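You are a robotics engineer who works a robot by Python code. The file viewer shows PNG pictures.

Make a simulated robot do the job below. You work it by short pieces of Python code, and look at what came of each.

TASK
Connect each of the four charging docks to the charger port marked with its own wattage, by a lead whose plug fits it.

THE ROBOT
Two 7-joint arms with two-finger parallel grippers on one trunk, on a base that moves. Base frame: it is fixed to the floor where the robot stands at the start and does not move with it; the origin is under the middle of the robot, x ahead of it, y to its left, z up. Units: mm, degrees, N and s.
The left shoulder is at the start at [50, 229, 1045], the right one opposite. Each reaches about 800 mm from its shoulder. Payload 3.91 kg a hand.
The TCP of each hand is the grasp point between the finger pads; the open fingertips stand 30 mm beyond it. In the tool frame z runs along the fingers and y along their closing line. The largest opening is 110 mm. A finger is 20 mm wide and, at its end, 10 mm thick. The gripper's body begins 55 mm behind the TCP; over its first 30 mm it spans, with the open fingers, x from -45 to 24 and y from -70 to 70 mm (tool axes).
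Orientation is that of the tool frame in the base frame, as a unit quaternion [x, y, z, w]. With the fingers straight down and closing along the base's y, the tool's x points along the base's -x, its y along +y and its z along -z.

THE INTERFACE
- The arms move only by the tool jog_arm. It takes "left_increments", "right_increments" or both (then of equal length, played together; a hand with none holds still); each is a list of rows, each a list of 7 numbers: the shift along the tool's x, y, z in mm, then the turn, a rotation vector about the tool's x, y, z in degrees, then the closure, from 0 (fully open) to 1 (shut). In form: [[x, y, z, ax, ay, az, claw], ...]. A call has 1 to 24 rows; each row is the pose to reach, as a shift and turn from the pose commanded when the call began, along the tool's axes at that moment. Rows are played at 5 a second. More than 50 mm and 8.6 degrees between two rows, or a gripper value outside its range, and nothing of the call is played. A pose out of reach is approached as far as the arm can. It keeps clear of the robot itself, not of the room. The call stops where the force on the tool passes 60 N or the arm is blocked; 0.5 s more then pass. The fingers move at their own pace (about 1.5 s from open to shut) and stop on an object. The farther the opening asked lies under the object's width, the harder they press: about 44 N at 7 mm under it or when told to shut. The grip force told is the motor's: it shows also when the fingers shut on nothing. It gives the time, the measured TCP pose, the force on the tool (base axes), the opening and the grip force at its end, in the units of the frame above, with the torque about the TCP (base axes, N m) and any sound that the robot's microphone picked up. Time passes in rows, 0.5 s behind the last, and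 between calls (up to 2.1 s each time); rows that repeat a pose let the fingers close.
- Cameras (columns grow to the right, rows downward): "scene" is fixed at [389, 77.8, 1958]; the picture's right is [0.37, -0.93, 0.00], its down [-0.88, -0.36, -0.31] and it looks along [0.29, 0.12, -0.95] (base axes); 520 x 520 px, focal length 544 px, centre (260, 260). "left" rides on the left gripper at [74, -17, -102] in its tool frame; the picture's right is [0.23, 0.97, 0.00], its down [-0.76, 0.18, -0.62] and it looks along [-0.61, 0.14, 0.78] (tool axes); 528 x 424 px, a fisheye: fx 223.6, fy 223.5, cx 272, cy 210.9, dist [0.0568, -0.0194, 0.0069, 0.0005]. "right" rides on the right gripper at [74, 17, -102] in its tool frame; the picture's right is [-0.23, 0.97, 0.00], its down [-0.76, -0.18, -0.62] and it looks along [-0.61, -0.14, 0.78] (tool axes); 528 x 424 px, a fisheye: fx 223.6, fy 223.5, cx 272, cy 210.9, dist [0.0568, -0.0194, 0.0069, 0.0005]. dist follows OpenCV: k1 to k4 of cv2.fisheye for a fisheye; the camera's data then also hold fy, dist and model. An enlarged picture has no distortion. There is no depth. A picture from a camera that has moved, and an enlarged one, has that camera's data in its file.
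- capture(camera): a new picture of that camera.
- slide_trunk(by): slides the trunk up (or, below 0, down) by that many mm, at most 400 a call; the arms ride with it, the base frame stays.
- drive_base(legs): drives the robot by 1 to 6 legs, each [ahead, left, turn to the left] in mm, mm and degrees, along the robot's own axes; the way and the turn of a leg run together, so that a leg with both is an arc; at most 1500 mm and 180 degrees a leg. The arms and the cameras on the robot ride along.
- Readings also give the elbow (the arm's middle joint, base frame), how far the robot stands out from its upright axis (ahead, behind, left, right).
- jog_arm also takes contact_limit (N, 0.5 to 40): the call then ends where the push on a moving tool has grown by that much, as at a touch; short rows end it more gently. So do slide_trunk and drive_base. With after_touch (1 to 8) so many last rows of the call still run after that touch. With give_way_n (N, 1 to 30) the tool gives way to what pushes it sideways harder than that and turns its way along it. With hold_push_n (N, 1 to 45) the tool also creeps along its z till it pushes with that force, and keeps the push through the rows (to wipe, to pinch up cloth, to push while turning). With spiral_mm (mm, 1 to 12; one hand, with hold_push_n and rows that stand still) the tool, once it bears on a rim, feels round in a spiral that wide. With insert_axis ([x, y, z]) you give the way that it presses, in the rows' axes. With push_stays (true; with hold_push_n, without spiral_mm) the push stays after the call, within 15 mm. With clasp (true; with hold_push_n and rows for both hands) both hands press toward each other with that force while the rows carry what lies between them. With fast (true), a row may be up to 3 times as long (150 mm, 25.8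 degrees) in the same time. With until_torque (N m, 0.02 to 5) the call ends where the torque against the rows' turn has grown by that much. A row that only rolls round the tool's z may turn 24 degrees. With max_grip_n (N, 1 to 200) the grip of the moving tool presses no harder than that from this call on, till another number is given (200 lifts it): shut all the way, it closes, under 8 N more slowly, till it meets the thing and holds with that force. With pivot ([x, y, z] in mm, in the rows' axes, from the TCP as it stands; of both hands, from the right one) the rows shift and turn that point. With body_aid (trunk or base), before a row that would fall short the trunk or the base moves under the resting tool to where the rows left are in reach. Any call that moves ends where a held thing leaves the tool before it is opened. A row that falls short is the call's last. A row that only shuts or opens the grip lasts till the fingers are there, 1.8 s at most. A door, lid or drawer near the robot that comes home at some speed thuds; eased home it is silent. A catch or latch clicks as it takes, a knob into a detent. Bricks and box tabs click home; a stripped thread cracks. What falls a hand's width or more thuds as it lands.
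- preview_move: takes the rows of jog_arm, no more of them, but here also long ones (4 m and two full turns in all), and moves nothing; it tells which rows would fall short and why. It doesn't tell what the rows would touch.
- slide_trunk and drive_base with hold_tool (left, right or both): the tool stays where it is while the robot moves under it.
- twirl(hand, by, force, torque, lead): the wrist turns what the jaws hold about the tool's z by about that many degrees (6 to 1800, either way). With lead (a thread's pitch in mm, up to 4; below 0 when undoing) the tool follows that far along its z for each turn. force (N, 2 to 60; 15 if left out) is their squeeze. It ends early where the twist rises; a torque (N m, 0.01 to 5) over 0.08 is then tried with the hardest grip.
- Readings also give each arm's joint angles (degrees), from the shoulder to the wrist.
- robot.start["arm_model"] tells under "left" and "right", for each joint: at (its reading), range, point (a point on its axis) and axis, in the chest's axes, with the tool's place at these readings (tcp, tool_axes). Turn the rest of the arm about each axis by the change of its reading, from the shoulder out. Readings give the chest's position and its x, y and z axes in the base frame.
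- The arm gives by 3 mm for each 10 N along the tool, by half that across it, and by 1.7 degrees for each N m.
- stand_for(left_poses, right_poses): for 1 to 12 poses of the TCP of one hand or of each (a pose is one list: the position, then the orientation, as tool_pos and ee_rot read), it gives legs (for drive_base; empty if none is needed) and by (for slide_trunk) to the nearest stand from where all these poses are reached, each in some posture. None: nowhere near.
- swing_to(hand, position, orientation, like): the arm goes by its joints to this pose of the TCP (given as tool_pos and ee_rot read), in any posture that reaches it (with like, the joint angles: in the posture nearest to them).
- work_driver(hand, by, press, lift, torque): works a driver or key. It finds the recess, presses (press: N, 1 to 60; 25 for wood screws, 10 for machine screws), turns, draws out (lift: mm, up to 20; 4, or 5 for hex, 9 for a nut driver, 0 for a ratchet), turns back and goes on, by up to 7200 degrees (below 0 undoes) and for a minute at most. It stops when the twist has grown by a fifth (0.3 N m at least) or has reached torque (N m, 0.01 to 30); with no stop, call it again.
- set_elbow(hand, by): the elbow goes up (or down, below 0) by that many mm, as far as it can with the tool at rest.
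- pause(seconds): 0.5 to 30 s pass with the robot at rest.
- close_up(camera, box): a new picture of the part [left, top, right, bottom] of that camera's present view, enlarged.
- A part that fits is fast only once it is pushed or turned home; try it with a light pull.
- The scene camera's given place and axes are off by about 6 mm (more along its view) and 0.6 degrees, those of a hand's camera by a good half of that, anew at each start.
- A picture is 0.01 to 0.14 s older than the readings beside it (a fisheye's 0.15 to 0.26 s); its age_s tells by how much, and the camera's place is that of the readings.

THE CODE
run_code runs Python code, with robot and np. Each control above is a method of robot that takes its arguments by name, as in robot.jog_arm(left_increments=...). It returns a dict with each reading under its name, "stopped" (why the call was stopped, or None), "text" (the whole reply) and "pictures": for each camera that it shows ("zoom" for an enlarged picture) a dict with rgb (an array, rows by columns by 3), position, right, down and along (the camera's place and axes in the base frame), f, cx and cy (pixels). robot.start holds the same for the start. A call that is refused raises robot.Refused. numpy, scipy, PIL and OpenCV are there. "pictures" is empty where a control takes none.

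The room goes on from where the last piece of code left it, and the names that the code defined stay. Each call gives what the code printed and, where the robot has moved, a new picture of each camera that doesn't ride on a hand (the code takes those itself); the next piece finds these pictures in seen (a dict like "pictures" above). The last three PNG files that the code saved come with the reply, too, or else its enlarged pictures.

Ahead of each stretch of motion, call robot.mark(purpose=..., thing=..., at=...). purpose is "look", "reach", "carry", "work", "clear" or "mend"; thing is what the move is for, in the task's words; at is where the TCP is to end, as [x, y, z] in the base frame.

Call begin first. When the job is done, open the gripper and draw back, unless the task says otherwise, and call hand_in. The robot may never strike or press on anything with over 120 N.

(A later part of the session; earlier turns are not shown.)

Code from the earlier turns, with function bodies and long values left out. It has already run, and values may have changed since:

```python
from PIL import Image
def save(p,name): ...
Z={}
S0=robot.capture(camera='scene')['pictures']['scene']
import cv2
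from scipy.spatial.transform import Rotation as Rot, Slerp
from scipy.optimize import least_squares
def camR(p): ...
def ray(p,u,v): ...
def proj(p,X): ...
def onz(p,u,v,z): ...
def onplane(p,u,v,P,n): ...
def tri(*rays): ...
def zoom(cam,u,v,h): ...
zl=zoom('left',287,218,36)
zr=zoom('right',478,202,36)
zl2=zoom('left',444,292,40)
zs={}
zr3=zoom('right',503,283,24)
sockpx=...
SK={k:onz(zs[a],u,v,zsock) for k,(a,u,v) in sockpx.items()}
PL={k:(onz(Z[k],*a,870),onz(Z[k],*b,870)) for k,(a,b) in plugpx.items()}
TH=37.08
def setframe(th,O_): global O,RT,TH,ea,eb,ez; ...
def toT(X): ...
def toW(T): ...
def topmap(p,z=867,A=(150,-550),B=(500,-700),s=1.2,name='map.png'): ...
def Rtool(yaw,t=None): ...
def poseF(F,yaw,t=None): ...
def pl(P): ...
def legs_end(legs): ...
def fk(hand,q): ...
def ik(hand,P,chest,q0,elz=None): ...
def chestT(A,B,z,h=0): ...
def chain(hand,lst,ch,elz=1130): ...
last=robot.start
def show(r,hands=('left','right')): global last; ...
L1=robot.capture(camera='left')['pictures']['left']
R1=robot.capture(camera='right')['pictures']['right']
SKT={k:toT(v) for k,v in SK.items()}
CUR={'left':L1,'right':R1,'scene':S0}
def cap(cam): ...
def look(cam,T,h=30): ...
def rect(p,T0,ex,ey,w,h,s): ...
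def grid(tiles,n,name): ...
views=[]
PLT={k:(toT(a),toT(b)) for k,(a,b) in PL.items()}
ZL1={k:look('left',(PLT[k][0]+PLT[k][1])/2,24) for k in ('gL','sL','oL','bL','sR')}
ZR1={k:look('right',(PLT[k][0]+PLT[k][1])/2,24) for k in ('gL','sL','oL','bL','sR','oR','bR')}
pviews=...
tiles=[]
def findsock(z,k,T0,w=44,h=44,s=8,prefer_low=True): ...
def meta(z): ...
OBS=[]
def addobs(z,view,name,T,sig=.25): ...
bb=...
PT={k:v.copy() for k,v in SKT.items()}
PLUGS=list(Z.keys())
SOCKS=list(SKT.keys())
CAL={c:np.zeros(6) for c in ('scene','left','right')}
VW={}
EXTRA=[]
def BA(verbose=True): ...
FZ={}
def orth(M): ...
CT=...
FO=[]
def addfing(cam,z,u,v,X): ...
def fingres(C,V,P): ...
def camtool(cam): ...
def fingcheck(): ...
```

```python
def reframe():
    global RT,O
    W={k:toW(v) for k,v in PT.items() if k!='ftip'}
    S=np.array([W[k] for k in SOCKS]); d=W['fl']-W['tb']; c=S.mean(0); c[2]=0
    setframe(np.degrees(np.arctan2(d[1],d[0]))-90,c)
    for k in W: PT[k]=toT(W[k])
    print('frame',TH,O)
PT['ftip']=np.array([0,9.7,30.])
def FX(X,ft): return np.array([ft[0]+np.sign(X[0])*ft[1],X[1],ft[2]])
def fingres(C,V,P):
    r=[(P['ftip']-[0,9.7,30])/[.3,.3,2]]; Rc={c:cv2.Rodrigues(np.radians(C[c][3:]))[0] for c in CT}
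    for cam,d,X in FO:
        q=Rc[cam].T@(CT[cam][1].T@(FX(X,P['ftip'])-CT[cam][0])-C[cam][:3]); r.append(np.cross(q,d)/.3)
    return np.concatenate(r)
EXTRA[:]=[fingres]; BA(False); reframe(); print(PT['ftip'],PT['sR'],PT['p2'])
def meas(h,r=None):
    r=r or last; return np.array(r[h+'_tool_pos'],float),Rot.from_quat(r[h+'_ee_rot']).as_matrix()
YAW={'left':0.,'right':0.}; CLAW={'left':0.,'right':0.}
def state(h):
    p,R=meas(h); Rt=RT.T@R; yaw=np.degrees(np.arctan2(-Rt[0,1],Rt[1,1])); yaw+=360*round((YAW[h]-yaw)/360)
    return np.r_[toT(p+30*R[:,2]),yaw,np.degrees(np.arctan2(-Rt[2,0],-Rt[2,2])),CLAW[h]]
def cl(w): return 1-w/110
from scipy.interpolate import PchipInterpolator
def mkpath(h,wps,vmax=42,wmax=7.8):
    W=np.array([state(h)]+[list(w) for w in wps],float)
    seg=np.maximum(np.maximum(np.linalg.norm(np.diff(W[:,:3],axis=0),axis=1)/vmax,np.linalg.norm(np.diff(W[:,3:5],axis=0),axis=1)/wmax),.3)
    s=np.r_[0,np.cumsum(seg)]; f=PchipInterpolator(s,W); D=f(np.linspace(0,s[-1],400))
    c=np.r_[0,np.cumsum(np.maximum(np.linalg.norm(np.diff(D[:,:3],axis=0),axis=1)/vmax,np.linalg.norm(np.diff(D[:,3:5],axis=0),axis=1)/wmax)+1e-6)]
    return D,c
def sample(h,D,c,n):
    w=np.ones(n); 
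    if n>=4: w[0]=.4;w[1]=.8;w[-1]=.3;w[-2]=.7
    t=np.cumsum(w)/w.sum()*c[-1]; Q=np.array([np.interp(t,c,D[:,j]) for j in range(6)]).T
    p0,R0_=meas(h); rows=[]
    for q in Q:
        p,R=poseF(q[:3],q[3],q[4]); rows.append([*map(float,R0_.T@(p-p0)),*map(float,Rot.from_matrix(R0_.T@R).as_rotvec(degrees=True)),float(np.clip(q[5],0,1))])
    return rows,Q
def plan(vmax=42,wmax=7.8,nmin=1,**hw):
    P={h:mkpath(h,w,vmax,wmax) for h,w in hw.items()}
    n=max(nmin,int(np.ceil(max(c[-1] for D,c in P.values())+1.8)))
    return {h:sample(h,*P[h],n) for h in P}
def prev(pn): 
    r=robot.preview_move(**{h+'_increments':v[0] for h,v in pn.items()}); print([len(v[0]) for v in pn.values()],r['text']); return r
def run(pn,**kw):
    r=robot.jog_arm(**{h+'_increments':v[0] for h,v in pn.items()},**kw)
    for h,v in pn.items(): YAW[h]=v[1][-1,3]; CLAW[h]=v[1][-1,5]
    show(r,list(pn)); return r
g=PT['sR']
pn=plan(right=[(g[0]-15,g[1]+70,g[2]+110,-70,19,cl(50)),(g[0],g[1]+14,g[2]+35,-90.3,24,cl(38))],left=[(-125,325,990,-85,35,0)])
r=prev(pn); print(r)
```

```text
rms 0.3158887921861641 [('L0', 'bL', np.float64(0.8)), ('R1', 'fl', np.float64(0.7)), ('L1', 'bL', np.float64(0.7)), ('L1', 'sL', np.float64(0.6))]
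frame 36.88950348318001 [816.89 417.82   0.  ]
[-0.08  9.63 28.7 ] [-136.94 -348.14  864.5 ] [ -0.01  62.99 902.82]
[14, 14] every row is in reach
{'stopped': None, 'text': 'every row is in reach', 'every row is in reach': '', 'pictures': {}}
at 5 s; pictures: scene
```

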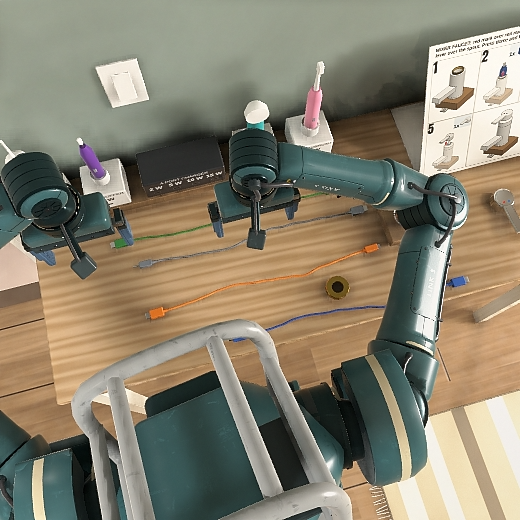

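```python
def mark(purpose,thing,F,yaw): robot.mark(purpose=purpose,thing=thing,at=[round(float(x),1) for x in poseF(F,yaw)[0]])
mark('reach','USB-A plug of the grey lead',g,-90)
r=run(pn)
VN=[1]
def corr(z,view=None):
    n=z.get('nom') or meta(z); e=CAL[z['cam']]+VW.get(view,0); R=camR(n); R2=R@cv2.Rodrigues(np.radians(e[3:]))[0]
    o=dict(z); o['nom']=n; o['position']=np.array(n['position'])+R@e[:3]; o['right'],o['down'],o['along']=R2.T; return o
def cap(cam):
    p=robot.capture(camera=cam)['pictures'][cam]; p['cam']=cam; CUR[cam]=corr(p); return CUR[cam]
def look(cam,T,h=30):
    u,v=proj(CUR[cam],toW(T)); W,H=(520,520) if cam=='scene' else (528,424)
    u=np.clip(u,h,W-h); v=np.clip(v,h,H-h)
    z=zoom(cam,u,v,h); z['cam']=cam; return corr(z)
def both(name='h.png'):
    a=cap('left')['rgb'];b=cap('right')['rgb']; Image.fromarray(np.hstack([a[::-1,::-1],b[::-1,::-1]])).resize((1584,636),Image.LANCZOS).save(name)
both()
z2=look('right',PT['sR'],45); save(z2,'a.png')
```

```text
t 7.8 stopped None
right F [-137.42 -334.94  898.97] yaw/tilt/roll -90.3 23.9 0.0 f [-0.32  0.24  0.4 ] open 38.8 0.0 q [  82.   56.  -94.   99. -113.   97.  -44.] el [-359. -439. 1160.]
left F [-124.11  324.48  989.38] yaw/tilt/roll -84.8 35.2 0.2 f [ 0.08 -0.06  0.1 ] open 109.8 0.1 q [ 73.  67. -71.  90. 115. -78. -66.] el [-422.  542. 1155.]
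  > left joints allow a turn about the tool's z of: [110.0, -240.0]
  > right joints allow a turn about the tool's z of: [220.0, -130.0]
at 8 s; pictures: scene, h.png, a.png
```

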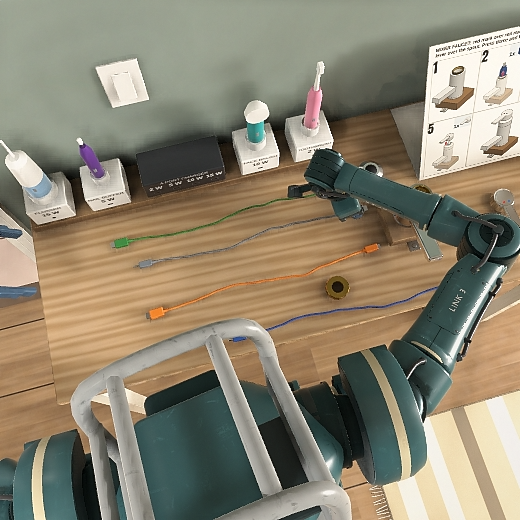

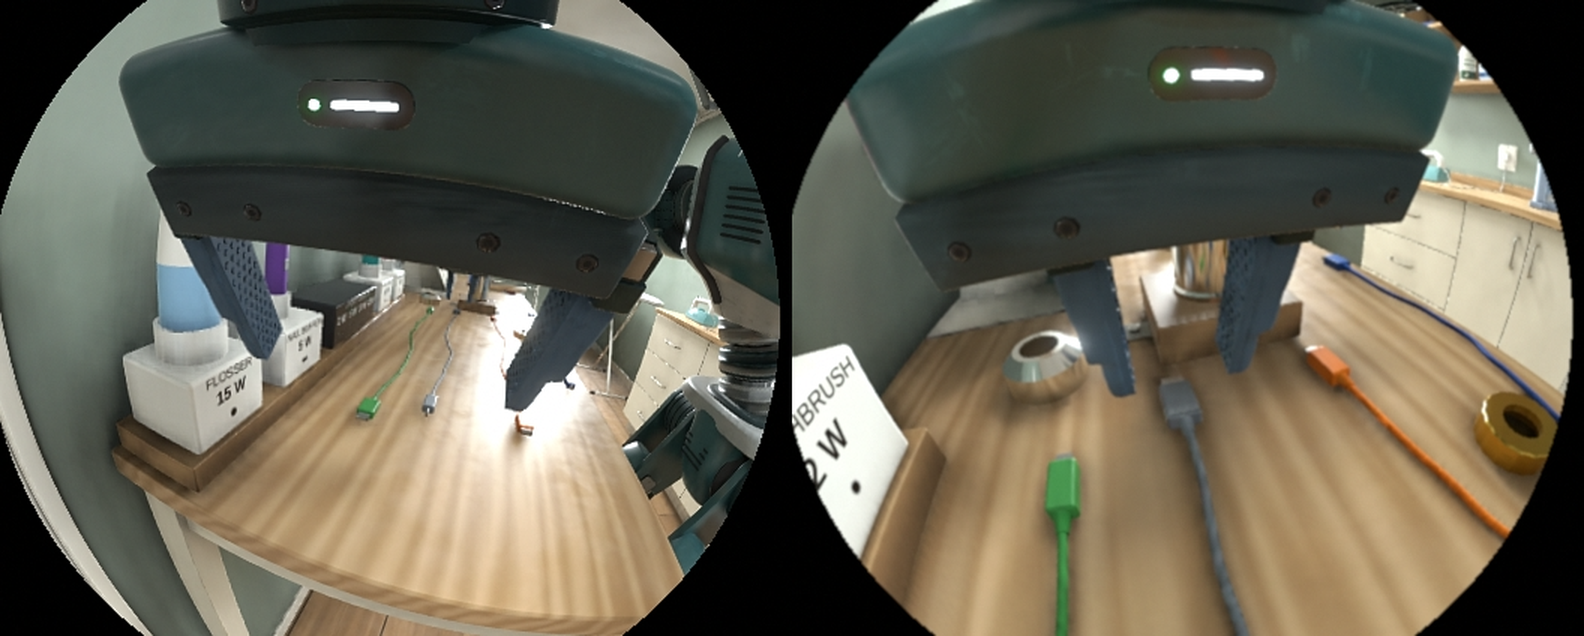

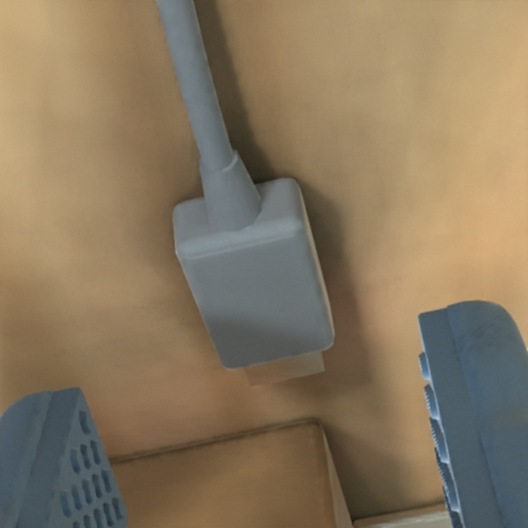

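```python
from scipy.spatial import ConvexHull
from scipy.ndimage import map_coordinates
DIM={'A':[27.6,18.,10.5],'D':[27.6,13.,10.5]}; RAD=1.6
KIND={'gL':'A','gR':'C','sL':'pin','sR':'A','oL':'A','oR':'C','bL':'bar','bR':'A'}
NOSE={'A':(9,12,4.5),'C':(6.5,8.3,2.5),'pin':(14,3.5,3.5),'bar':(9.5,5.5,5.5)}
PYAW={'gL':89.2,'gR':-89.6,'sL':89.8,'sR':-90.3,'oL':92.1,'oR':-87.3,'bL':89.5,'bR':-90.3}
_s=np.random.RandomState(0).randn(60,3); _s=np.abs(_s/np.linalg.norm(_s,axis=1)[:,None]); _a=np.linspace(0,np.pi/2,7)
_s=np.vstack([_s,np.c_[np.cos(_a),np.sin(_a),0*_a],np.c_[np.cos(_a),0*_a,np.sin(_a)],np.c_[0*_a,np.cos(_a),np.sin(_a)]])
SG=np.array([[a,b,c] for a in(-1,1) for b in(-1,1) for c in(-1,1)])
def bodypts(dim): return np.vstack([(np.array(dim)/2-RAD+RAD*_s)*sg for sg in SG])
def projT(z,T):
    d=(np.atleast_2d(T)@RT.T+O-z['position'])@camR(z); return np.c_[z['cx']+z['f']*d[:,0]/d[:,2],z['cy']+z['f']*d[:,1]/d[:,2]]
def Rplug(yaw,pitch=0,roll=0): return Rot.from_euler('ZYX',[yaw,-pitch,roll],degrees=True).as_matrix()
def dimof(kind): return DIM['A' if kind=='A' else 'D']
def edges(z,uv,rng,keep=None):
    hv=ConvexHull(uv).vertices; im=cv2.GaussianBlur(cv2.cvtColor(z['rgb'],cv2.COLOR_RGB2LAB).astype(np.float32),(0,0),1.0)*[.35,1,1]
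    P=uv[hv]; Q=np.roll(P,-1,0); L=np.linalg.norm(Q-P,axis=1); c=np.r_[0,np.cumsum(L)]; out=[]
    for t in np.linspace(0,c[-1],120,endpoint=False):
        i=min(np.searchsorted(c,t,'right')-1,len(P)-1); w=(t-c[i])/L[i]; p=P[i]*(1-w)+Q[i]*w; d=(Q[i]-P[i])/L[i]; n=np.array([d[1],-d[0]])
        if keep is not None and not keep(p): continue
        ss=np.arange(-rng,rng+.01,.25); xy=p+ss[:,None]*n-.5
        v=np.array([map_coordinates(im[...,k],[xy[:,1],xy[:,0]],order=1,mode='nearest') for k in range(3)]); gq=np.linalg.norm(v[:,4:]-v[:,:-4],axis=0); j=gq.argmax()
        if gq[j]>1.2 and 0<j<len(gq)-1: out.append((hv[i],hv[(i+1)%len(hv)],w,p+ss[j+2]*n,n))
    return [np.array(a) for a in zip(*out)]
def fitplug(zl_,kind,x0,sig,fitdim=False,rngs=(14,6,3),keeps=None):
    x0=np.r_[x0,dimof(kind)]; sig=np.r_[sig,[1.5 if fitdim else .001]*3]; x=x0.copy()
    def pts(x): return bodypts(x[6:9])@Rplug(*x[3:6]).T+x[:3]
    for rng in rngs:
        E=[edges(z,projT(z,pts(x)),rng,keeps[i] if keeps else None) for i,z in enumerate(zl_)]
        def f(x):
            r=[]; P=pts(x)
            for z,(i,j,w,p,n) in zip(zl_,E):
                e=((projT(z,P[i])*(1-w[:,None])+projT(z,P[j])*w[:,None]-p)*n).sum(1); k=rng/5
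                r.append(np.sign(e)*k*np.sqrt(np.log1p((e/k)**2))/1.5)
            return np.concatenate(r+[(x-x0)/sig])
        x=least_squares(f,x,x_scale=np.minimum(sig,1),max_nfev=30).x
    return x
def drawplug(z,kind,x,im=None,col=(255,0,0)):
    im=z['rgb'].copy() if im is None else im; dim=x[6:9] if len(x)>6 else dimof(kind); R=Rplug(*x[3:6])
    n=NOSE[kind]
    if kind in('pin','bar'):
        a=np.linspace(0,2*np.pi,24); N=np.vstack([np.c_[0*a+dim[0]/2+l,np.cos(a)*n[1]/2,np.sin(a)*n[1]/2] for l in(0,n[0])])
    else: N=SG*np.array(n)/2+[dim[0]/2+n[0]/2,0,0]
    for P,c in ((bodypts(dim),col),(N,(255,255,0))):
        uv=projT(z,P@R.T+x[:3]); cv2.polylines(im,[((uv[ConvexHull(uv).vertices]-.5)*16).round().astype(np.int32)],True,c,1,cv2.LINE_AA,4)
    return im
V2=[('sR',z2,'R2'),('gR',look('right',PT['gR'],45),'R2'),('oR',look('right',PT['oR'],36),'R2'),('gL',look('left',PT['gL'],24),'L2'),('sL',look('left',PT['sL'],24),'L2'),('oL',look('left',PT['oL'],24),'L2')]
tiles=[]
for k,z,n in V2:
    x=fitplug([z],KIND[k],[*PT[k],PYAW[k],0,0],[5,5,.01,1,.01,.01],fitdim=n=='R2'); print(k,x,x[:3]-PT[k]); tiles.append(drawplug(z,KIND[k],x))
grid(tiles,3,'a.png')
for k,z,n in pviews:
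    if k[0]!='s' and n!='R0': print(k,n,fitplug([corr(z,n)],KIND[k],[*PT[k],PYAW[k],0,0],[5,5,.01,1,.01,.01],True,(6,3)))
```

```text
sR [-138.01 -348.39  864.5   -90.1    -0.      0.     27.55   17.96    9.82] [-1.07 -0.25  0.  ]
gR [ -76.84 -308.03  864.5   -90.29   -0.     -0.     27.69   13.36    9.79] [-1.   -0.77  0.  ]
oR [-229.9  -348.58  864.46  -88.01    0.     -0.     27.34   13.73    9.45] [-1.24  0.19  0.  ]
gL [-78.34 165.42 864.52  90.42  -0.    -0.    27.6   18.    10.5 ] [-1.56  0.39 -0.  ]
sL [-137.93  124.96  864.55   90.04   -0.      0.     27.6    13.     10.5 ] [-0.92  0.76  0.  ]
oL [-248.64  123.5   864.47   91.68    0.      0.     27.6    18.     10.5 ] [-1.02  0.41 -0.  ]
gL S [-76.77 164.96 864.52  89.95  -0.    -0.    27.85  17.61  10.14]
gR S [ -75.89 -307.28  864.5   -89.84   -0.      0.     27.8    13.28    9.97]
oL S [-247.6   123.22  864.47   92.29   -0.     -0.     27.86   17.63   10.21]
oR S [-228.74 -348.62  864.46  -87.7    -0.     -0.     27.78   13.32    9.91]
bL S [-340.74  -28.56  864.5    89.38   -0.      0.     27.93   13.26   10.57]
bR S [-347.13 -500.65  864.5   -90.88   -0.     -0.     27.64   17.75   10.26]
bL L0 [-340.41  -28.11  864.5    89.29    0.     -0.     27.73   13.14    9.86]
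gL L1 [-76.85 164.9  864.52  90.01  -0.    -0.    27.93  17.45  10.33]
oL L1 [-247.67  123.18  864.47   92.3     0.      0.     27.7    17.83   10.62]
bL L1 [-340.55  -28.16  864.5    89.24    0.     -0.     27.19   13.38   10.84]
gL R1 [-76.94 164.92 864.52  90.05  -0.    -0.    27.69  17.65   9.79]
oL R1 [-247.8   122.85  864.47   92.44   -0.      0.     27.31   17.78   10.55]
bL R1 [-340.57  -28.8   864.5    89.21   -0.     -0.     27.73   13.35   11.01]
oR R1 [-228.74 -348.42  864.46  -87.73   -0.      0.     27.47   13.48   10.16]
bR R1 [-346.87 -499.74  864.5   -90.79   -0.      0.     26.46   17.85    9.77]
at 8 s; pictures: a.png
```

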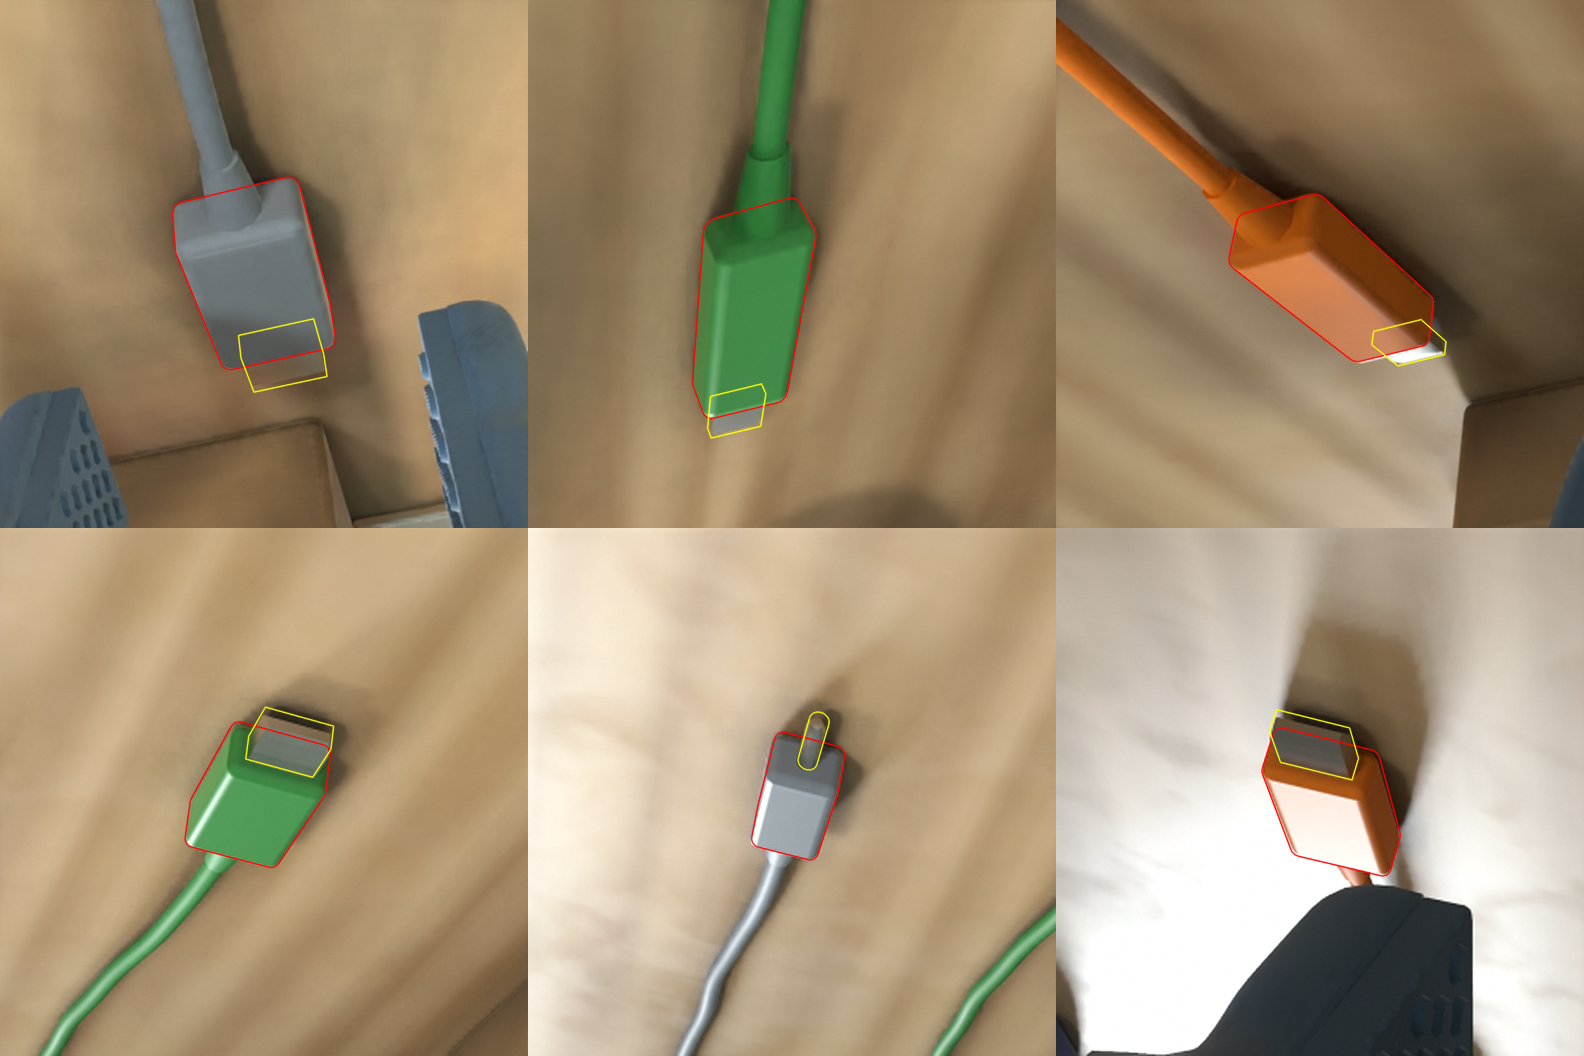

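```python
DIM.update(A=[27.8,17.8,10.],D=[27.8,13.4,10.]); NOSE.update(A=(8.5,12,4.5),pin=(13.5,3.5,3.5))
PYAW.update(gL=90,gR=-90,sL=90,sR=-90.1,oL=92.3,oR=-87.7,bL=89.3,bR=-90.8)
for k,z,n in V2:
    x=fitplug([z],KIND[k],[*PT[k],PYAW[k],0,0],[5,5,.01,1,.01,.01]); addobs(z,n,k,x[:3],.15)
tiles=[]
for cam,n,k,h in [('right','R2','tb',30),('left','L2','fl',30),('left','L2','nb',24),('left','L2','p2',20),('left','L2','p15',20)]:
    z=look(cam,PT[k],h); T,m=findsock(z,k,PT[k]); print(n,k,T-PT[k],m); tiles.append(rect(z,PT[k],(0,-1,0),(0,0,-1),30,24,8))
    if m>.7: addobs(z,n,k,T,.2)
grid(tiles,5,'a.png'); BA()
```

```text
R2 tb [ 0.   -1.62 -0.75] 0.9859673976898193
L2 fl [ 0.   -1.62 -1.5 ] 0.9843368530273438
L2 nb [ 0.   -2.38 -1.5 ] 0.9874230027198792
L2 p2 [ 0.   -2.75 -1.5 ] 0.8557505011558533
L2 p15 [ 0.   -2.88 -1.38] 0.8590572476387024
rms 0.4101849365375512 [('L0', 'bL', np.float64(1.1)), ('R1', 'fl', np.float64(0.9)), ('R2', 'tb', np.float64(0.9)), ('S', 'oR', np.float64(0.8))]
scene [-2.05  3.83 -2.62  0.5   0.23  0.26] [2.61 4.01 1.55 0.2  0.13 0.06]
left [ 0.99 -1.22 -1.   -0.21 -0.16  0.07] [0.25 0.79 0.87 0.07 0.06 0.06]
right [ 0.31 -2.24  4.78  0.08  0.16  0.14] [0.27 0.8  0.83 0.1  0.07 0.06]
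L0 [-0.5  -0.48 -0.22  0.03 -0.01 -0.  ]
L1 [-0.37  0.08 -0.02  0.   -0.03 -0.  ]
L2 [ 0.35  0.25  0.14 -0.03  0.    0.01]
R0 [ 0.03  0.21 -0.19 -0.02  0.02  0.06]
R1 [ 0.42 -0.64  0.2   0.05 -0.03 -0.02]
R2 [ 0.23 -0.04 -0.26 -0.01  0.04 -0.04]
fl [ -0.77 284.76 902.56] [0.55 0.61 1.03]
nb [ -0.76 164.78 902.54] [0.5  0.55 1.03]
p2 [ -0.75  62.8  902.53] [0.47 0.51 1.03]
p5 [ -0.73  20.87 902.54] [0.47 0.51 1.03]
p10 [ -0.74 -21.16 902.54] [0.47 0.51 1.03]
p15 [ -0.71 -63.11 902.54] [0.48 0.51 1.03]
fb [  -0.72 -165.23  902.54] [0.5  0.56 1.03]
tb [  -0.72 -285.46  902.55] [0.56 0.65 1.03]
gL [-77.66 164.68 864.48] [0.46 0.52 1.03]
gR [ -76.56 -307.47  864.4 ] [0.5  0.66 1.07]
sL [-137.68  123.96  864.44] [0.42 0.47 1.03]
sR [-137.68 -348.17  864.24] [0.47 0.67 1.06]
oL [-248.37  122.97  864.26] [0.42 0.44 1.04]
oR [-229.57 -348.58  864.36] [0.48 0.62 1.06]
bL [-341.22  -28.51  864.39] [0.39 0.38 1.05]
bR [-348.   -500.68  864.37] [0.68 0.95 1.07]
ftip [ 0.1   9.64 28.99] [0.27 0.12 1.09]
at 8 s; pictures: a.png
```

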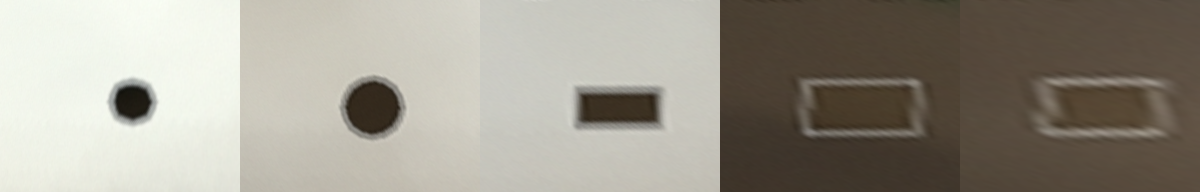

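```python
reframe()
def shift(h,steps,claw=None,rots=None,**kw):
    # steps: table-frame offsets from the commanded pose
    R=meas(h)[1]; rows=[]
    for i,s in enumerate(steps):
        c=CLAW[h] if claw is None else (claw[i] if np.ndim(claw) else claw)
        rv=np.zeros(3) if rots is None else R.T@RT@np.array(rots[i],float)
        rows.append([*map(float,R.T@RT@np.array(s,float)),*map(float,rv),float(c)])
    r=robot.jog_arm(**{h+'_increments':rows},**kw); CLAW[h]=c; show(r,[h]); return r
def descend(h,F,yaw=None):
    s=state(h); d=np.array(F)-s[:3]; L=np.linalg.norm(d); dy=0 if yaw is None else yaw-s[3]
    fr=list(np.linspace(0,(L-5)/L,int((L-5)/5)+2)[1:])+[(L-2.5)/L,(L-1)/L,1]
    if yaw is not None: YAW[h]=yaw
    return shift(h,[[d[0]*min(1,f*1.3),d[1]*min(1,f*1.3),d[2]*f] for f in fr],rots=[[0,0,dy*min(1,f*1.5)] for f in fr],pivot=[0,0,30],contact_limit=5)
g=PT['sR'].copy(); g[2]=864.1
r=descend('right',g)
if not r['stopped']:
    r=shift('right',[[0,0,0]]*2,claw=1)
GR=state('right')
both(); z=look('right',g,45); Image.fromarray(drawplug(z,'A',[*PT['sR'],-90.1,0,0])).save('a.png')
```

```text
frame 36.8946741626886 [816.43 417.2    0.  ]
t 10.5 stopped None
right F [-137.03 -346.12  864.97] yaw/tilt/roll -90.5 23.9 0.0 f [ 0.16  0.38 -0.7 ] open 38.8 0.1 q [  79.   56.  -98.   97. -115.   91.  -45.] el [-360. -439. 1152.]
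  > right joints allow a turn about the tool's z of: [220.0, -130.0]
t 11.5 stopped None
right F [-137.09 -346.2   865.07] yaw/tilt/roll -90.5 23.9 0.0 f [-0.78 -0.04  0.5 ] open 16.8 44.2 q [  79.   56.  -98.   97. -115.   91.  -45.] el [-360. -439. 1152.]
  > left_mean force: [-0.01, -0.18, 0.06]
  > right_mean force: [0.04, -0.23, 0.01]
  > right joints allow a turn about the tool's z of: [220.0, -130.0]
at 12 s; pictures: scene, h.png, a.png
```

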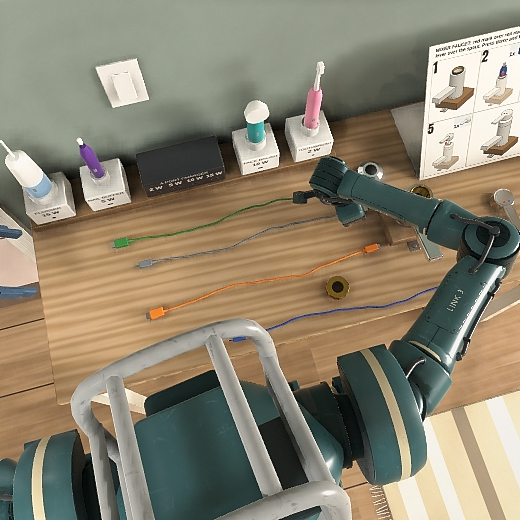

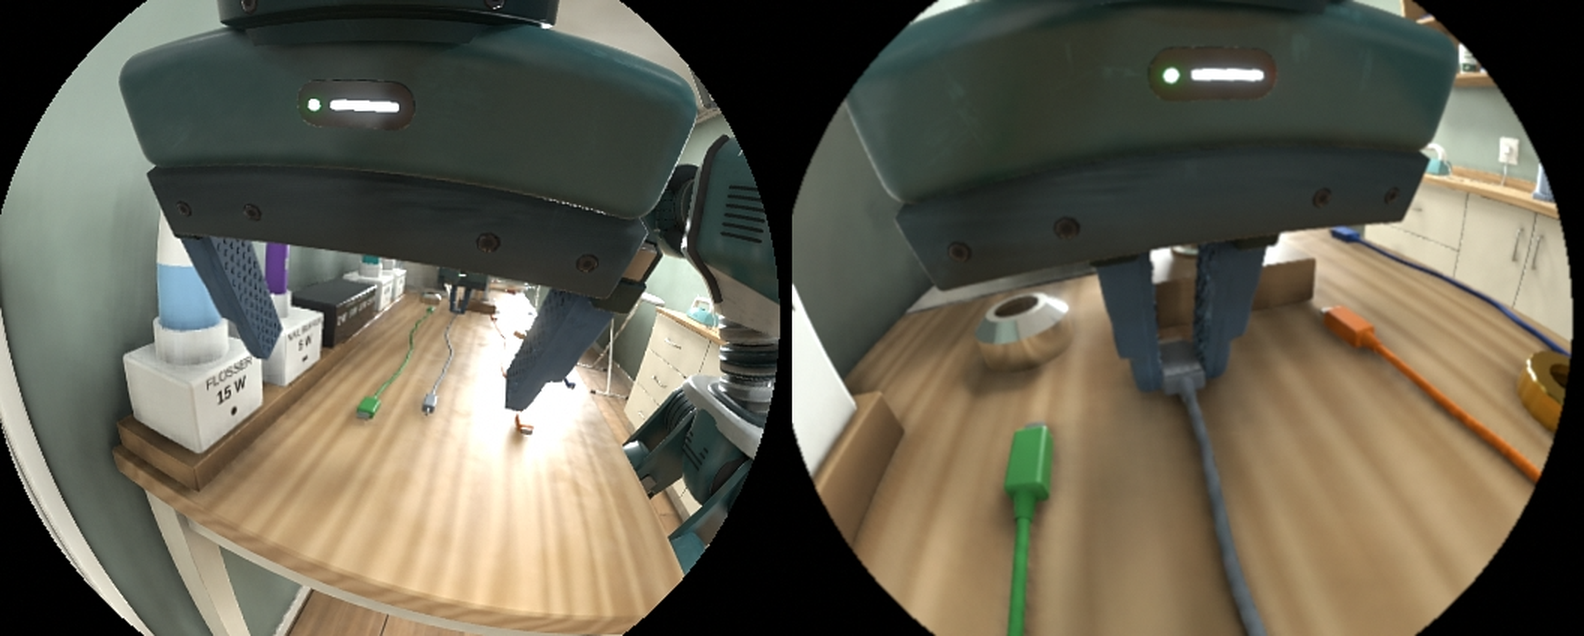

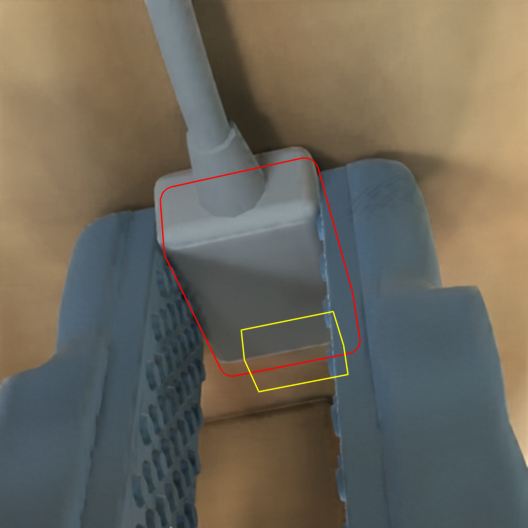

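```python
def toolfromcam(z):
    o,Rc=camtool(z['cam']); R=camR(z)@Rc.T; p=z['position']-R@o; return toT(p+30*R[:,2]),RT.T@R
print('F from cam',toolfromcam(z)[0],'reading',GR)
tiles=[]
for k,h in (('gR',50),('oR',40)):
    zz=look('right',PT[k],h); x=fitplug([zz],KIND[k],[*PT[k],PYAW[k],0,0],[5,5,.01,1,.01,.01],rngs=(20,8,3)); print(k,x[:3]-PT[k]); tiles.append(drawplug(zz,KIND[k],x)); addobs(zz,'R3',k,x[:3],.15)
x=fitplug([z],'A',[*(PT['sR']+[-.6,2.5,0]),-90.5,0,0],[5,5,.01,1,.01,.01],rngs=(8,5,3),keeps=[lambda p:not(p[0]>305 and p[1]>185)]); print(x,x[:3]-PT['sR']); tiles.append(drawplug(z,'A',x))
zgrip=z; xgrip=x
grid(tiles,3,'a.png')
```

```text
F from cam [-137.45 -346.09  863.13] reading [-137.09 -346.2   865.07  -90.49   23.91    1.  ]
gR [-1.45  1.75 -0.  ]
oR [ 2.37  3.63 -0.  ]
[-137.3  -345.83  864.24  -90.87    0.     -0.     27.8    17.8    10.  ] [-0.33  2.12 -0.  ]
at 12 s; pictures: a.png
```

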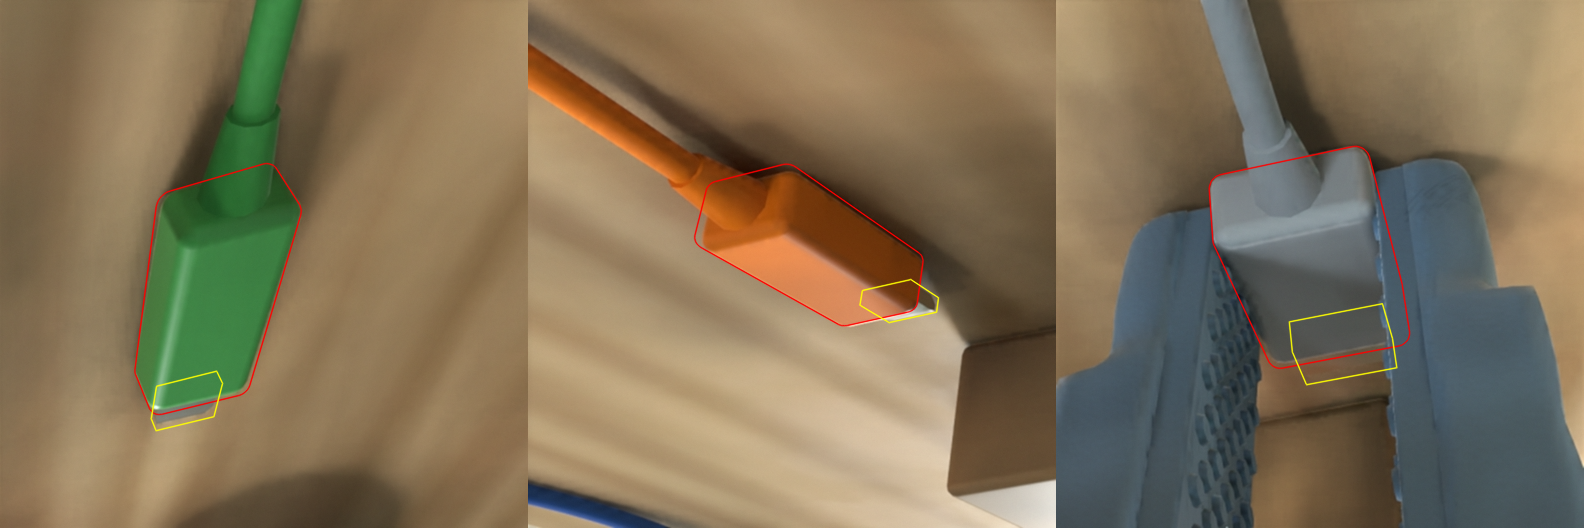

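```python
import inspect
OBS[:]=[o for o in OBS if o[1]!='R3']
VSIG=np.array([.8,.8,.8,.06,.06,.06])
def BA(verbose=True):
    names=list(PT); vs=sorted({o[1] for o in OBS if o[0]!='scene'}); cams=list(CAL)
    x0=np.concatenate([CAL[c] for c in cams]+[VW.get(v,np.zeros(6)) for v in vs]+[PT[n] for n in names])
    def unp(x):
        return {c:x[6*i:6*i+6] for i,c in enumerate(cams)},{v:x[18+6*i:24+6*i] for i,v in enumerate(vs)},{n:x[18+6*len(vs)+3*i:21+6*len(vs)+3*i] for i,n in enumerate(names)}
    ci=np.array([cams.index(o[0]) for o in OBS]); vi=np.array([vs.index(o[1]) if o[1] in vs else len(vs) for o in OBS]); pi=np.array([names.index(o[2]) for o in OBS])
    pos=np.array([o[3] for o in OBS]); RR=np.array([o[4] for o in OBS]); dd=np.array([o[5] for o in OBS]); sg=np.array([o[6] for o in OBS])
    def f(x):
        C,V,P=unp(x)
        e=x[:18].reshape(3,6)[ci]+np.vstack([x[18:18+6*len(vs)].reshape(-1,6),np.zeros(6)])[vi]
        W=x[18+6*len(vs):].reshape(-1,3)[pi]@RT.T+O
        q=Rot.from_rotvec(-e[:,3:],degrees=True).apply(np.einsum('nji,nj->ni',RR,W-pos)-e[:,:3])
        r=[(np.cross(q,dd)/sg[:,None]).ravel()]
        for c in cams: r.append(C[c]/(np.array([6,6,10,.6,.6,.6]) if c=='scene' else np.array([3,3,4,.35,.35,.35])))
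        for v in vs: r.append(V[v]/VSIG)
        zz=np.array([P[k][2] for k in PLUGS]); r.append((zz-zz.mean())/.15)
        S=np.array([P[k] for k in SOCKS]); r.append((S[:,2]-S[:,2].mean())/.1); r.append((S[:,0]-np.polyval(np.polyfit(S[:,1],S[:,0],1),S[:,1]))/.1)
        for g in EXTRA: r.append(np.atleast_1d(g(C,V,P)))
        return np.concatenate(r)
    s=least_squares(f,x0,loss='soft_l1',f_scale=2.); C,V,P=unp(s.x); CAL.update(C); VW.update(V); PT.update(P)
    sd=np.sqrt(np.diag(np.linalg.inv(s.jac.T@s.jac))); Cs,Vs,Ps=unp(sd)
    e=np.linalg.norm(s.fun[:3*len(OBS)].reshape(-1,3),axis=1)
    print('rms',np.sqrt((e**2).mean()),[(OBS[i][1],OBS[i][2],float(round(e[i],1))) for i in np.argsort(-e)[:4]])
    if verbose:
        for c in cams: print(c,C[c],Cs[c])
        for v in vs: print(v,V[v],Vs[v][:3])
        for n in names: print(n,P[n],Ps[n])
tiles=[]
for k,h in (('gR',50),('oR',40)):
    zz=look('right',PT[k],h); print(zz['nom']['position'])
    x=fitplug([zz],KIND[k],[*(PT[k]-[0,0,1.7]),PYAW[k],0,0],[5,5,3,1,.01,.01],rngs=(10,6,3)); print(k,x[:3]-PT[k]); tiles.append(drawplug(zz,KIND[k],x)); addobs(zz,'R3',k,x[:3],.15)
BA()
z=corr(zgrip,'R3'); print(z['nom']['position'],toolfromcam(z)[0])
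x=fitplug([z],'A',[*(PT['sR']),-90.5,0,0],[5,5,.01,1,.01,.01],rngs=(8,5,3),keeps=[lambda p:not(p[0]>305 and p[1]>185)]); print(x,x[:3]-PT['sR']); tiles.append(drawplug(z,'A',x))
grid(tiles,3,'a.png')
def inhand(z,x):
    F,R=toolfromcam(z); return R.T@(x[:3]-F),R.T@Rplug(*x[3:6])
HELD={'right':inhand(z,x)}; print(HELD)
```

```text
[856.  165.5 953.8]
gR [-0.23 -0.29 -2.52]
[856.  165.5 953.8]
oR [-1.27 -0.87 -2.64]
rms 0.38451822108963357 [('R2', 'tb', 0.8), ('S', 'tb', 0.8), ('R1', 'fl', 0.7), ('S', 'oR', 0.7)]
scene [-1.65  3.93 -2.32  0.5   0.21  0.26] [2.65 3.99 1.76 0.2  0.13 0.06]
left [ 1.01 -1.07 -1.02 -0.2  -0.16  0.07] [0.27 0.85 0.98 0.07 0.07 0.06]
right [ 0.35 -2.07  4.66  0.07  0.14  0.13] [0.28 0.87 0.96 0.1  0.08 0.06]
L0 [-0.69 -0.8  -0.29  0.02 -0.    0.  ] [0.6  0.6  0.69]
L1 [-0.53 -0.01  0.12  0.01 -0.01  0.01] [0.57 0.58 0.55]
L2 [ 0.51  0.05  0.2  -0.02 -0.01 -0.  ] [0.63 0.52 0.64]
R0 [-0.08  0.17 -0.3  -0.01  0.01  0.04] [0.69 0.62 0.7 ]
R1 [ 0.52 -1.08  0.46  0.04 -0.02 -0.01] [0.54 0.59 0.53]
R2 [ 0.18 -0.38 -0.11 -0.01  0.04 -0.05] [0.53 0.46 0.52]
R3 [ 0.56  1.3  -0.67 -0.01 -0.    0.01] [0.53 0.47 0.56]
fl [  0.07 285.   902.34] [0.68 0.73 1.21]
nb [  0.05 165.   902.32] [0.62 0.66 1.21]
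p2 [  0.04  63.01 902.3 ] [0.58 0.62 1.21]
p5 [  0.04  21.1  902.32] [0.57 0.62 1.21]
p10 [  0.03 -20.93 902.31] [0.56 0.62 1.21]
p15 [  0.05 -62.88 902.31] [0.56 0.62 1.21]
fb [   0.02 -165.    902.32] [0.57 0.67 1.21]
tb [  -0.   -285.23  902.32] [0.61 0.77 1.21]
gL [-76.85 164.9  864.25] [0.57 0.62 1.21]
gR [ -75.92 -307.18  864.2 ] [0.54 0.74 1.21]
sL [-136.89  124.18  864.23] [0.52 0.57 1.21]
sR [-137.01 -347.82  864.15] [0.52 0.77 1.21]
oL [-247.6   123.21  864.14] [0.51 0.54 1.21]
oR [-228.89 -348.29  864.2 ] [0.52 0.71 1.21]
bL [-340.48  -28.28  864.21] [0.46 0.47 1.21]
bR [-347.3 -500.3  864.2] [0.73 1.04 1.21]
ftip [ 0.06  9.63 28.81] [0.28 0.12 1.22]
[856.  165.5 953.8] [-137.05 -346.22  864.66]
[-137.45 -347.9   864.15  -91.37   -0.      0.     27.8    17.8    10.  ] [-0.43 -0.07 -0.  ]
{'right': (array([-1.33, -0.39,  1.15]), array([[-0.91, -0.01, -0.41],
       [-0.02,  1.  ,  0.  ],
       [ 0.41,  0.01, -0.91]]))}
at 12 s; pictures: a.png
```

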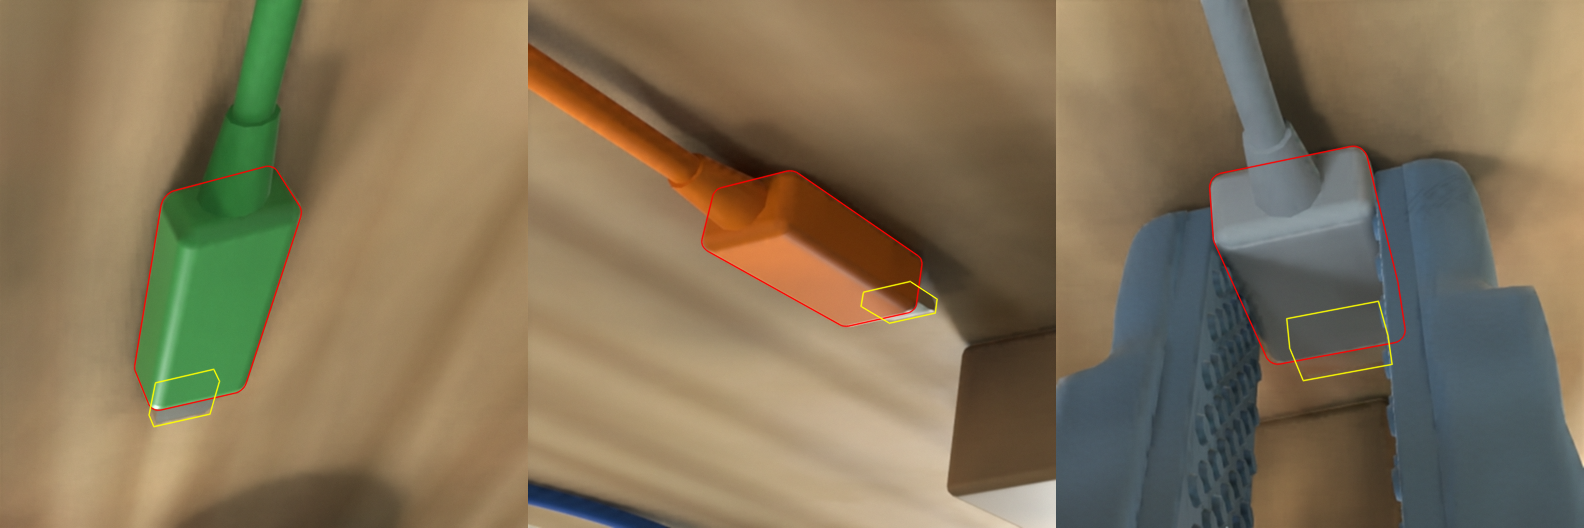

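```python
def preF(h,sock,kind,gap):
    c=PT[sock]-[13.9+NOSE[kind][0]+gap,0,0]; return c-(RT.T@Rtool(0))@HELD[h][0]
F=preF('right','p2','A',5); print(F)
pn=plan(vmax=30,right=[(-130,-336,905,-82,24,1),(-88,-250,948,-32,24,1),(-62,-120,948,0,24,1),(-45,30,918,0,24,1),(*F,0,24,1)])
r=prev(pn)
if 'every row' in r['text']:
    mark('carry','USB-A plug of the grey lead to the 2 W charger port',F,0)
    r=run(pn)
    both(); za=look('right',PT['p2']-[12,0,0],45); zb=look('left',PT['p2']-[15,0,0],22)
    grid([za['rgb'][::-1,::-1],zb['rgb'][::-1,::-1]],2,'a.png')
```

```text
[-29.04  63.4  902.81]
[22] every row is in reach
t 16.5 stopped None
right F [-30.05  62.35 902.43] yaw/tilt/roll 0.1 24.2 -0.2 f [-0.64 -0.52 -0.3 ] open 16.8 44.1 q [  83.    6.  -96.   75. -118.   74. -106.] el [-242. -208. 1148.]
  > right joints allow a turn about the tool's z of: [300.0, -70.0]
at 16 s; pictures: scene, h.png, a.png
```

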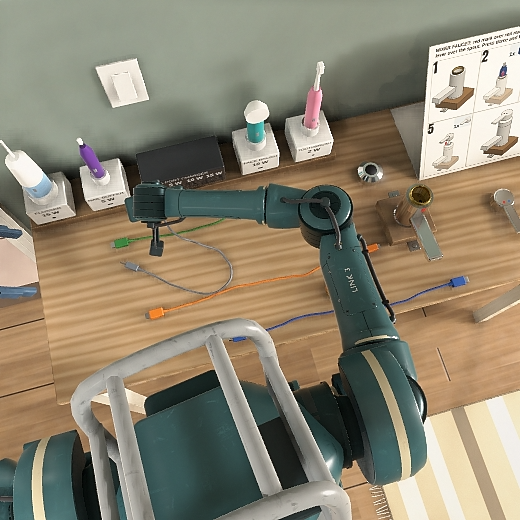

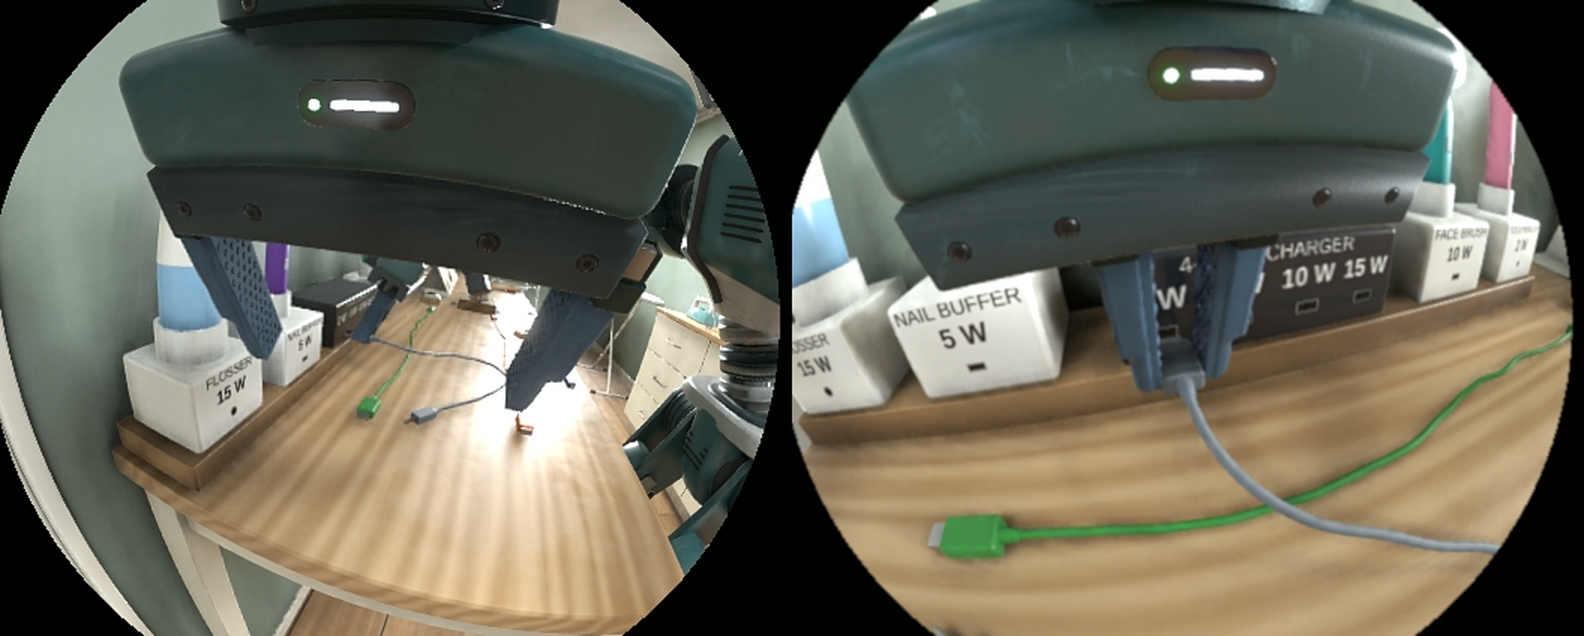

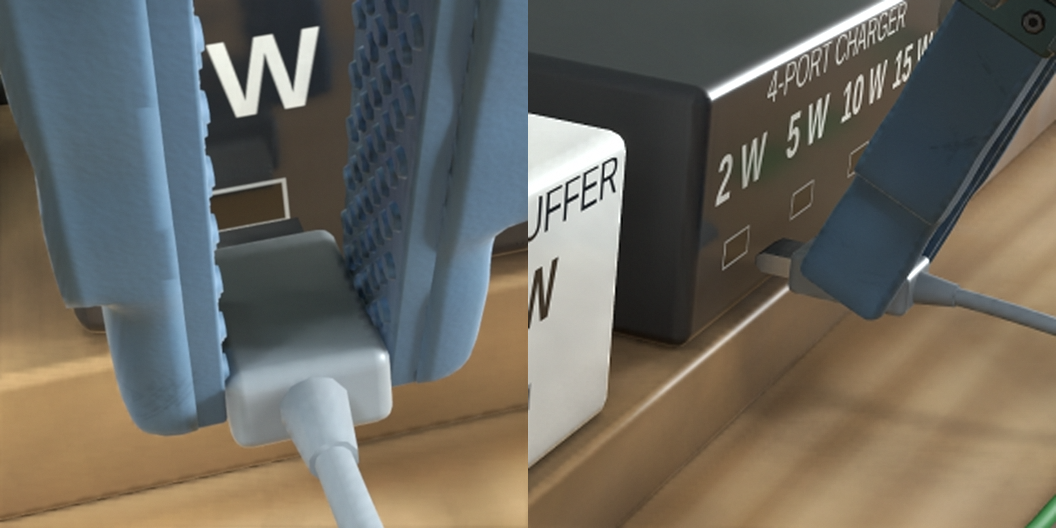

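```python
def localize(h,view,socks,hh=34,ba=True):
    OBS[:]=[o for o in OBS if o[1]!=view]
    for k in socks:
        zz=look(h,PT[k],hh); T,m=findsock(zz,k,PT[k],36,26); print(view,k,T-PT[k],round(m,2))
        if m>.72: addobs(zz,view,k,T,.12)
    BA(False); print(view,VW[view])
def heldpose(h,z):
    F,R=toolfromcam(z); c=F+R@HELD[h][0]; y,p,ro=Rot.from_matrix(R@HELD[h][1]).as_euler('ZYX',degrees=True); return np.r_[c,y,-p,ro]
def tipof(x,kind): return x[:3]+Rplug(*x[3:6])[:,0]*(13.9+NOSE[kind][0])
def drawsock(z,k,im):
    if k in('fl','tb'):
        a=np.linspace(0,2*np.pi,30); rr=3.8 if k=='fl' else 2.8; P=np.c_[0*a,rr*np.cos(a),rr*np.sin(a)]
    else:
        w,hh=(7.2,3.45) if k[0]=='p' else (5.35,2.45); P=np.array([[0,w,hh],[0,-w,hh],[0,-w,-hh],[0,w,-hh]])
    cv2.polylines(im,[((projT(z,P+PT[k])-.5)*16).round().astype(np.int32)],True,(0,255,0),1,cv2.LINE_AA,4); return im
localize('right','R4',['fl','nb','p10','p15','fb'])
za=corr(za,'R4'); x=heldpose('right',za); print('F',toolfromcam(za)[0],'plug',x,'tip-sock',tipof(x,'A')-PT['p2'])
print(zb['nom']['position'],V2[3][1]['nom']['position'])
NOML=V2[3][1]['nom']
def asview(z,nom,view):
    z=dict(z); n=dict(z['nom']); n.update({k:nom[k] for k in('position','right','down','along')}); z['nom']=n; return corr(z,view)
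zb=asview(zb,NOML,'L2')
grid([cv2.resize(drawsock(z,'p2',drawplug(z,'A',x))[::-1,::-1],None,fx=1.5,fy=1.5) for z in (za,zb)],2,'a.png')
```

```text
R4 fl [ 0.   -0.38  1.25] 0.99
R4 nb [0.   0.5  1.25] 0.98
R4 p10 [0.   1.62 1.38] 0.91
R4 p15 [0.   1.88 1.5 ] 0.92
R4 fb [0.  2.5 1.5] 0.99
rms 0.3808330533425338 [('R1', 'fl', 0.9), ('R2', 'tb', 0.8), ('S', 'oR', 0.7), ('S', 'tb', 0.7)]
R4 [-0.74 -0.62 -0.07  0.01 -0.01  0.02]
F [-30.6   62.82 902.62] plug [-28.91  62.44 902.12  -0.87   0.18  -0.28] tip-sock [-6.65 -1.29 -0.9 ]
[ 418.4  692.5 1056. ] [ 418.3  692.8 1055.7]
at 16 s; pictures: a.png
```

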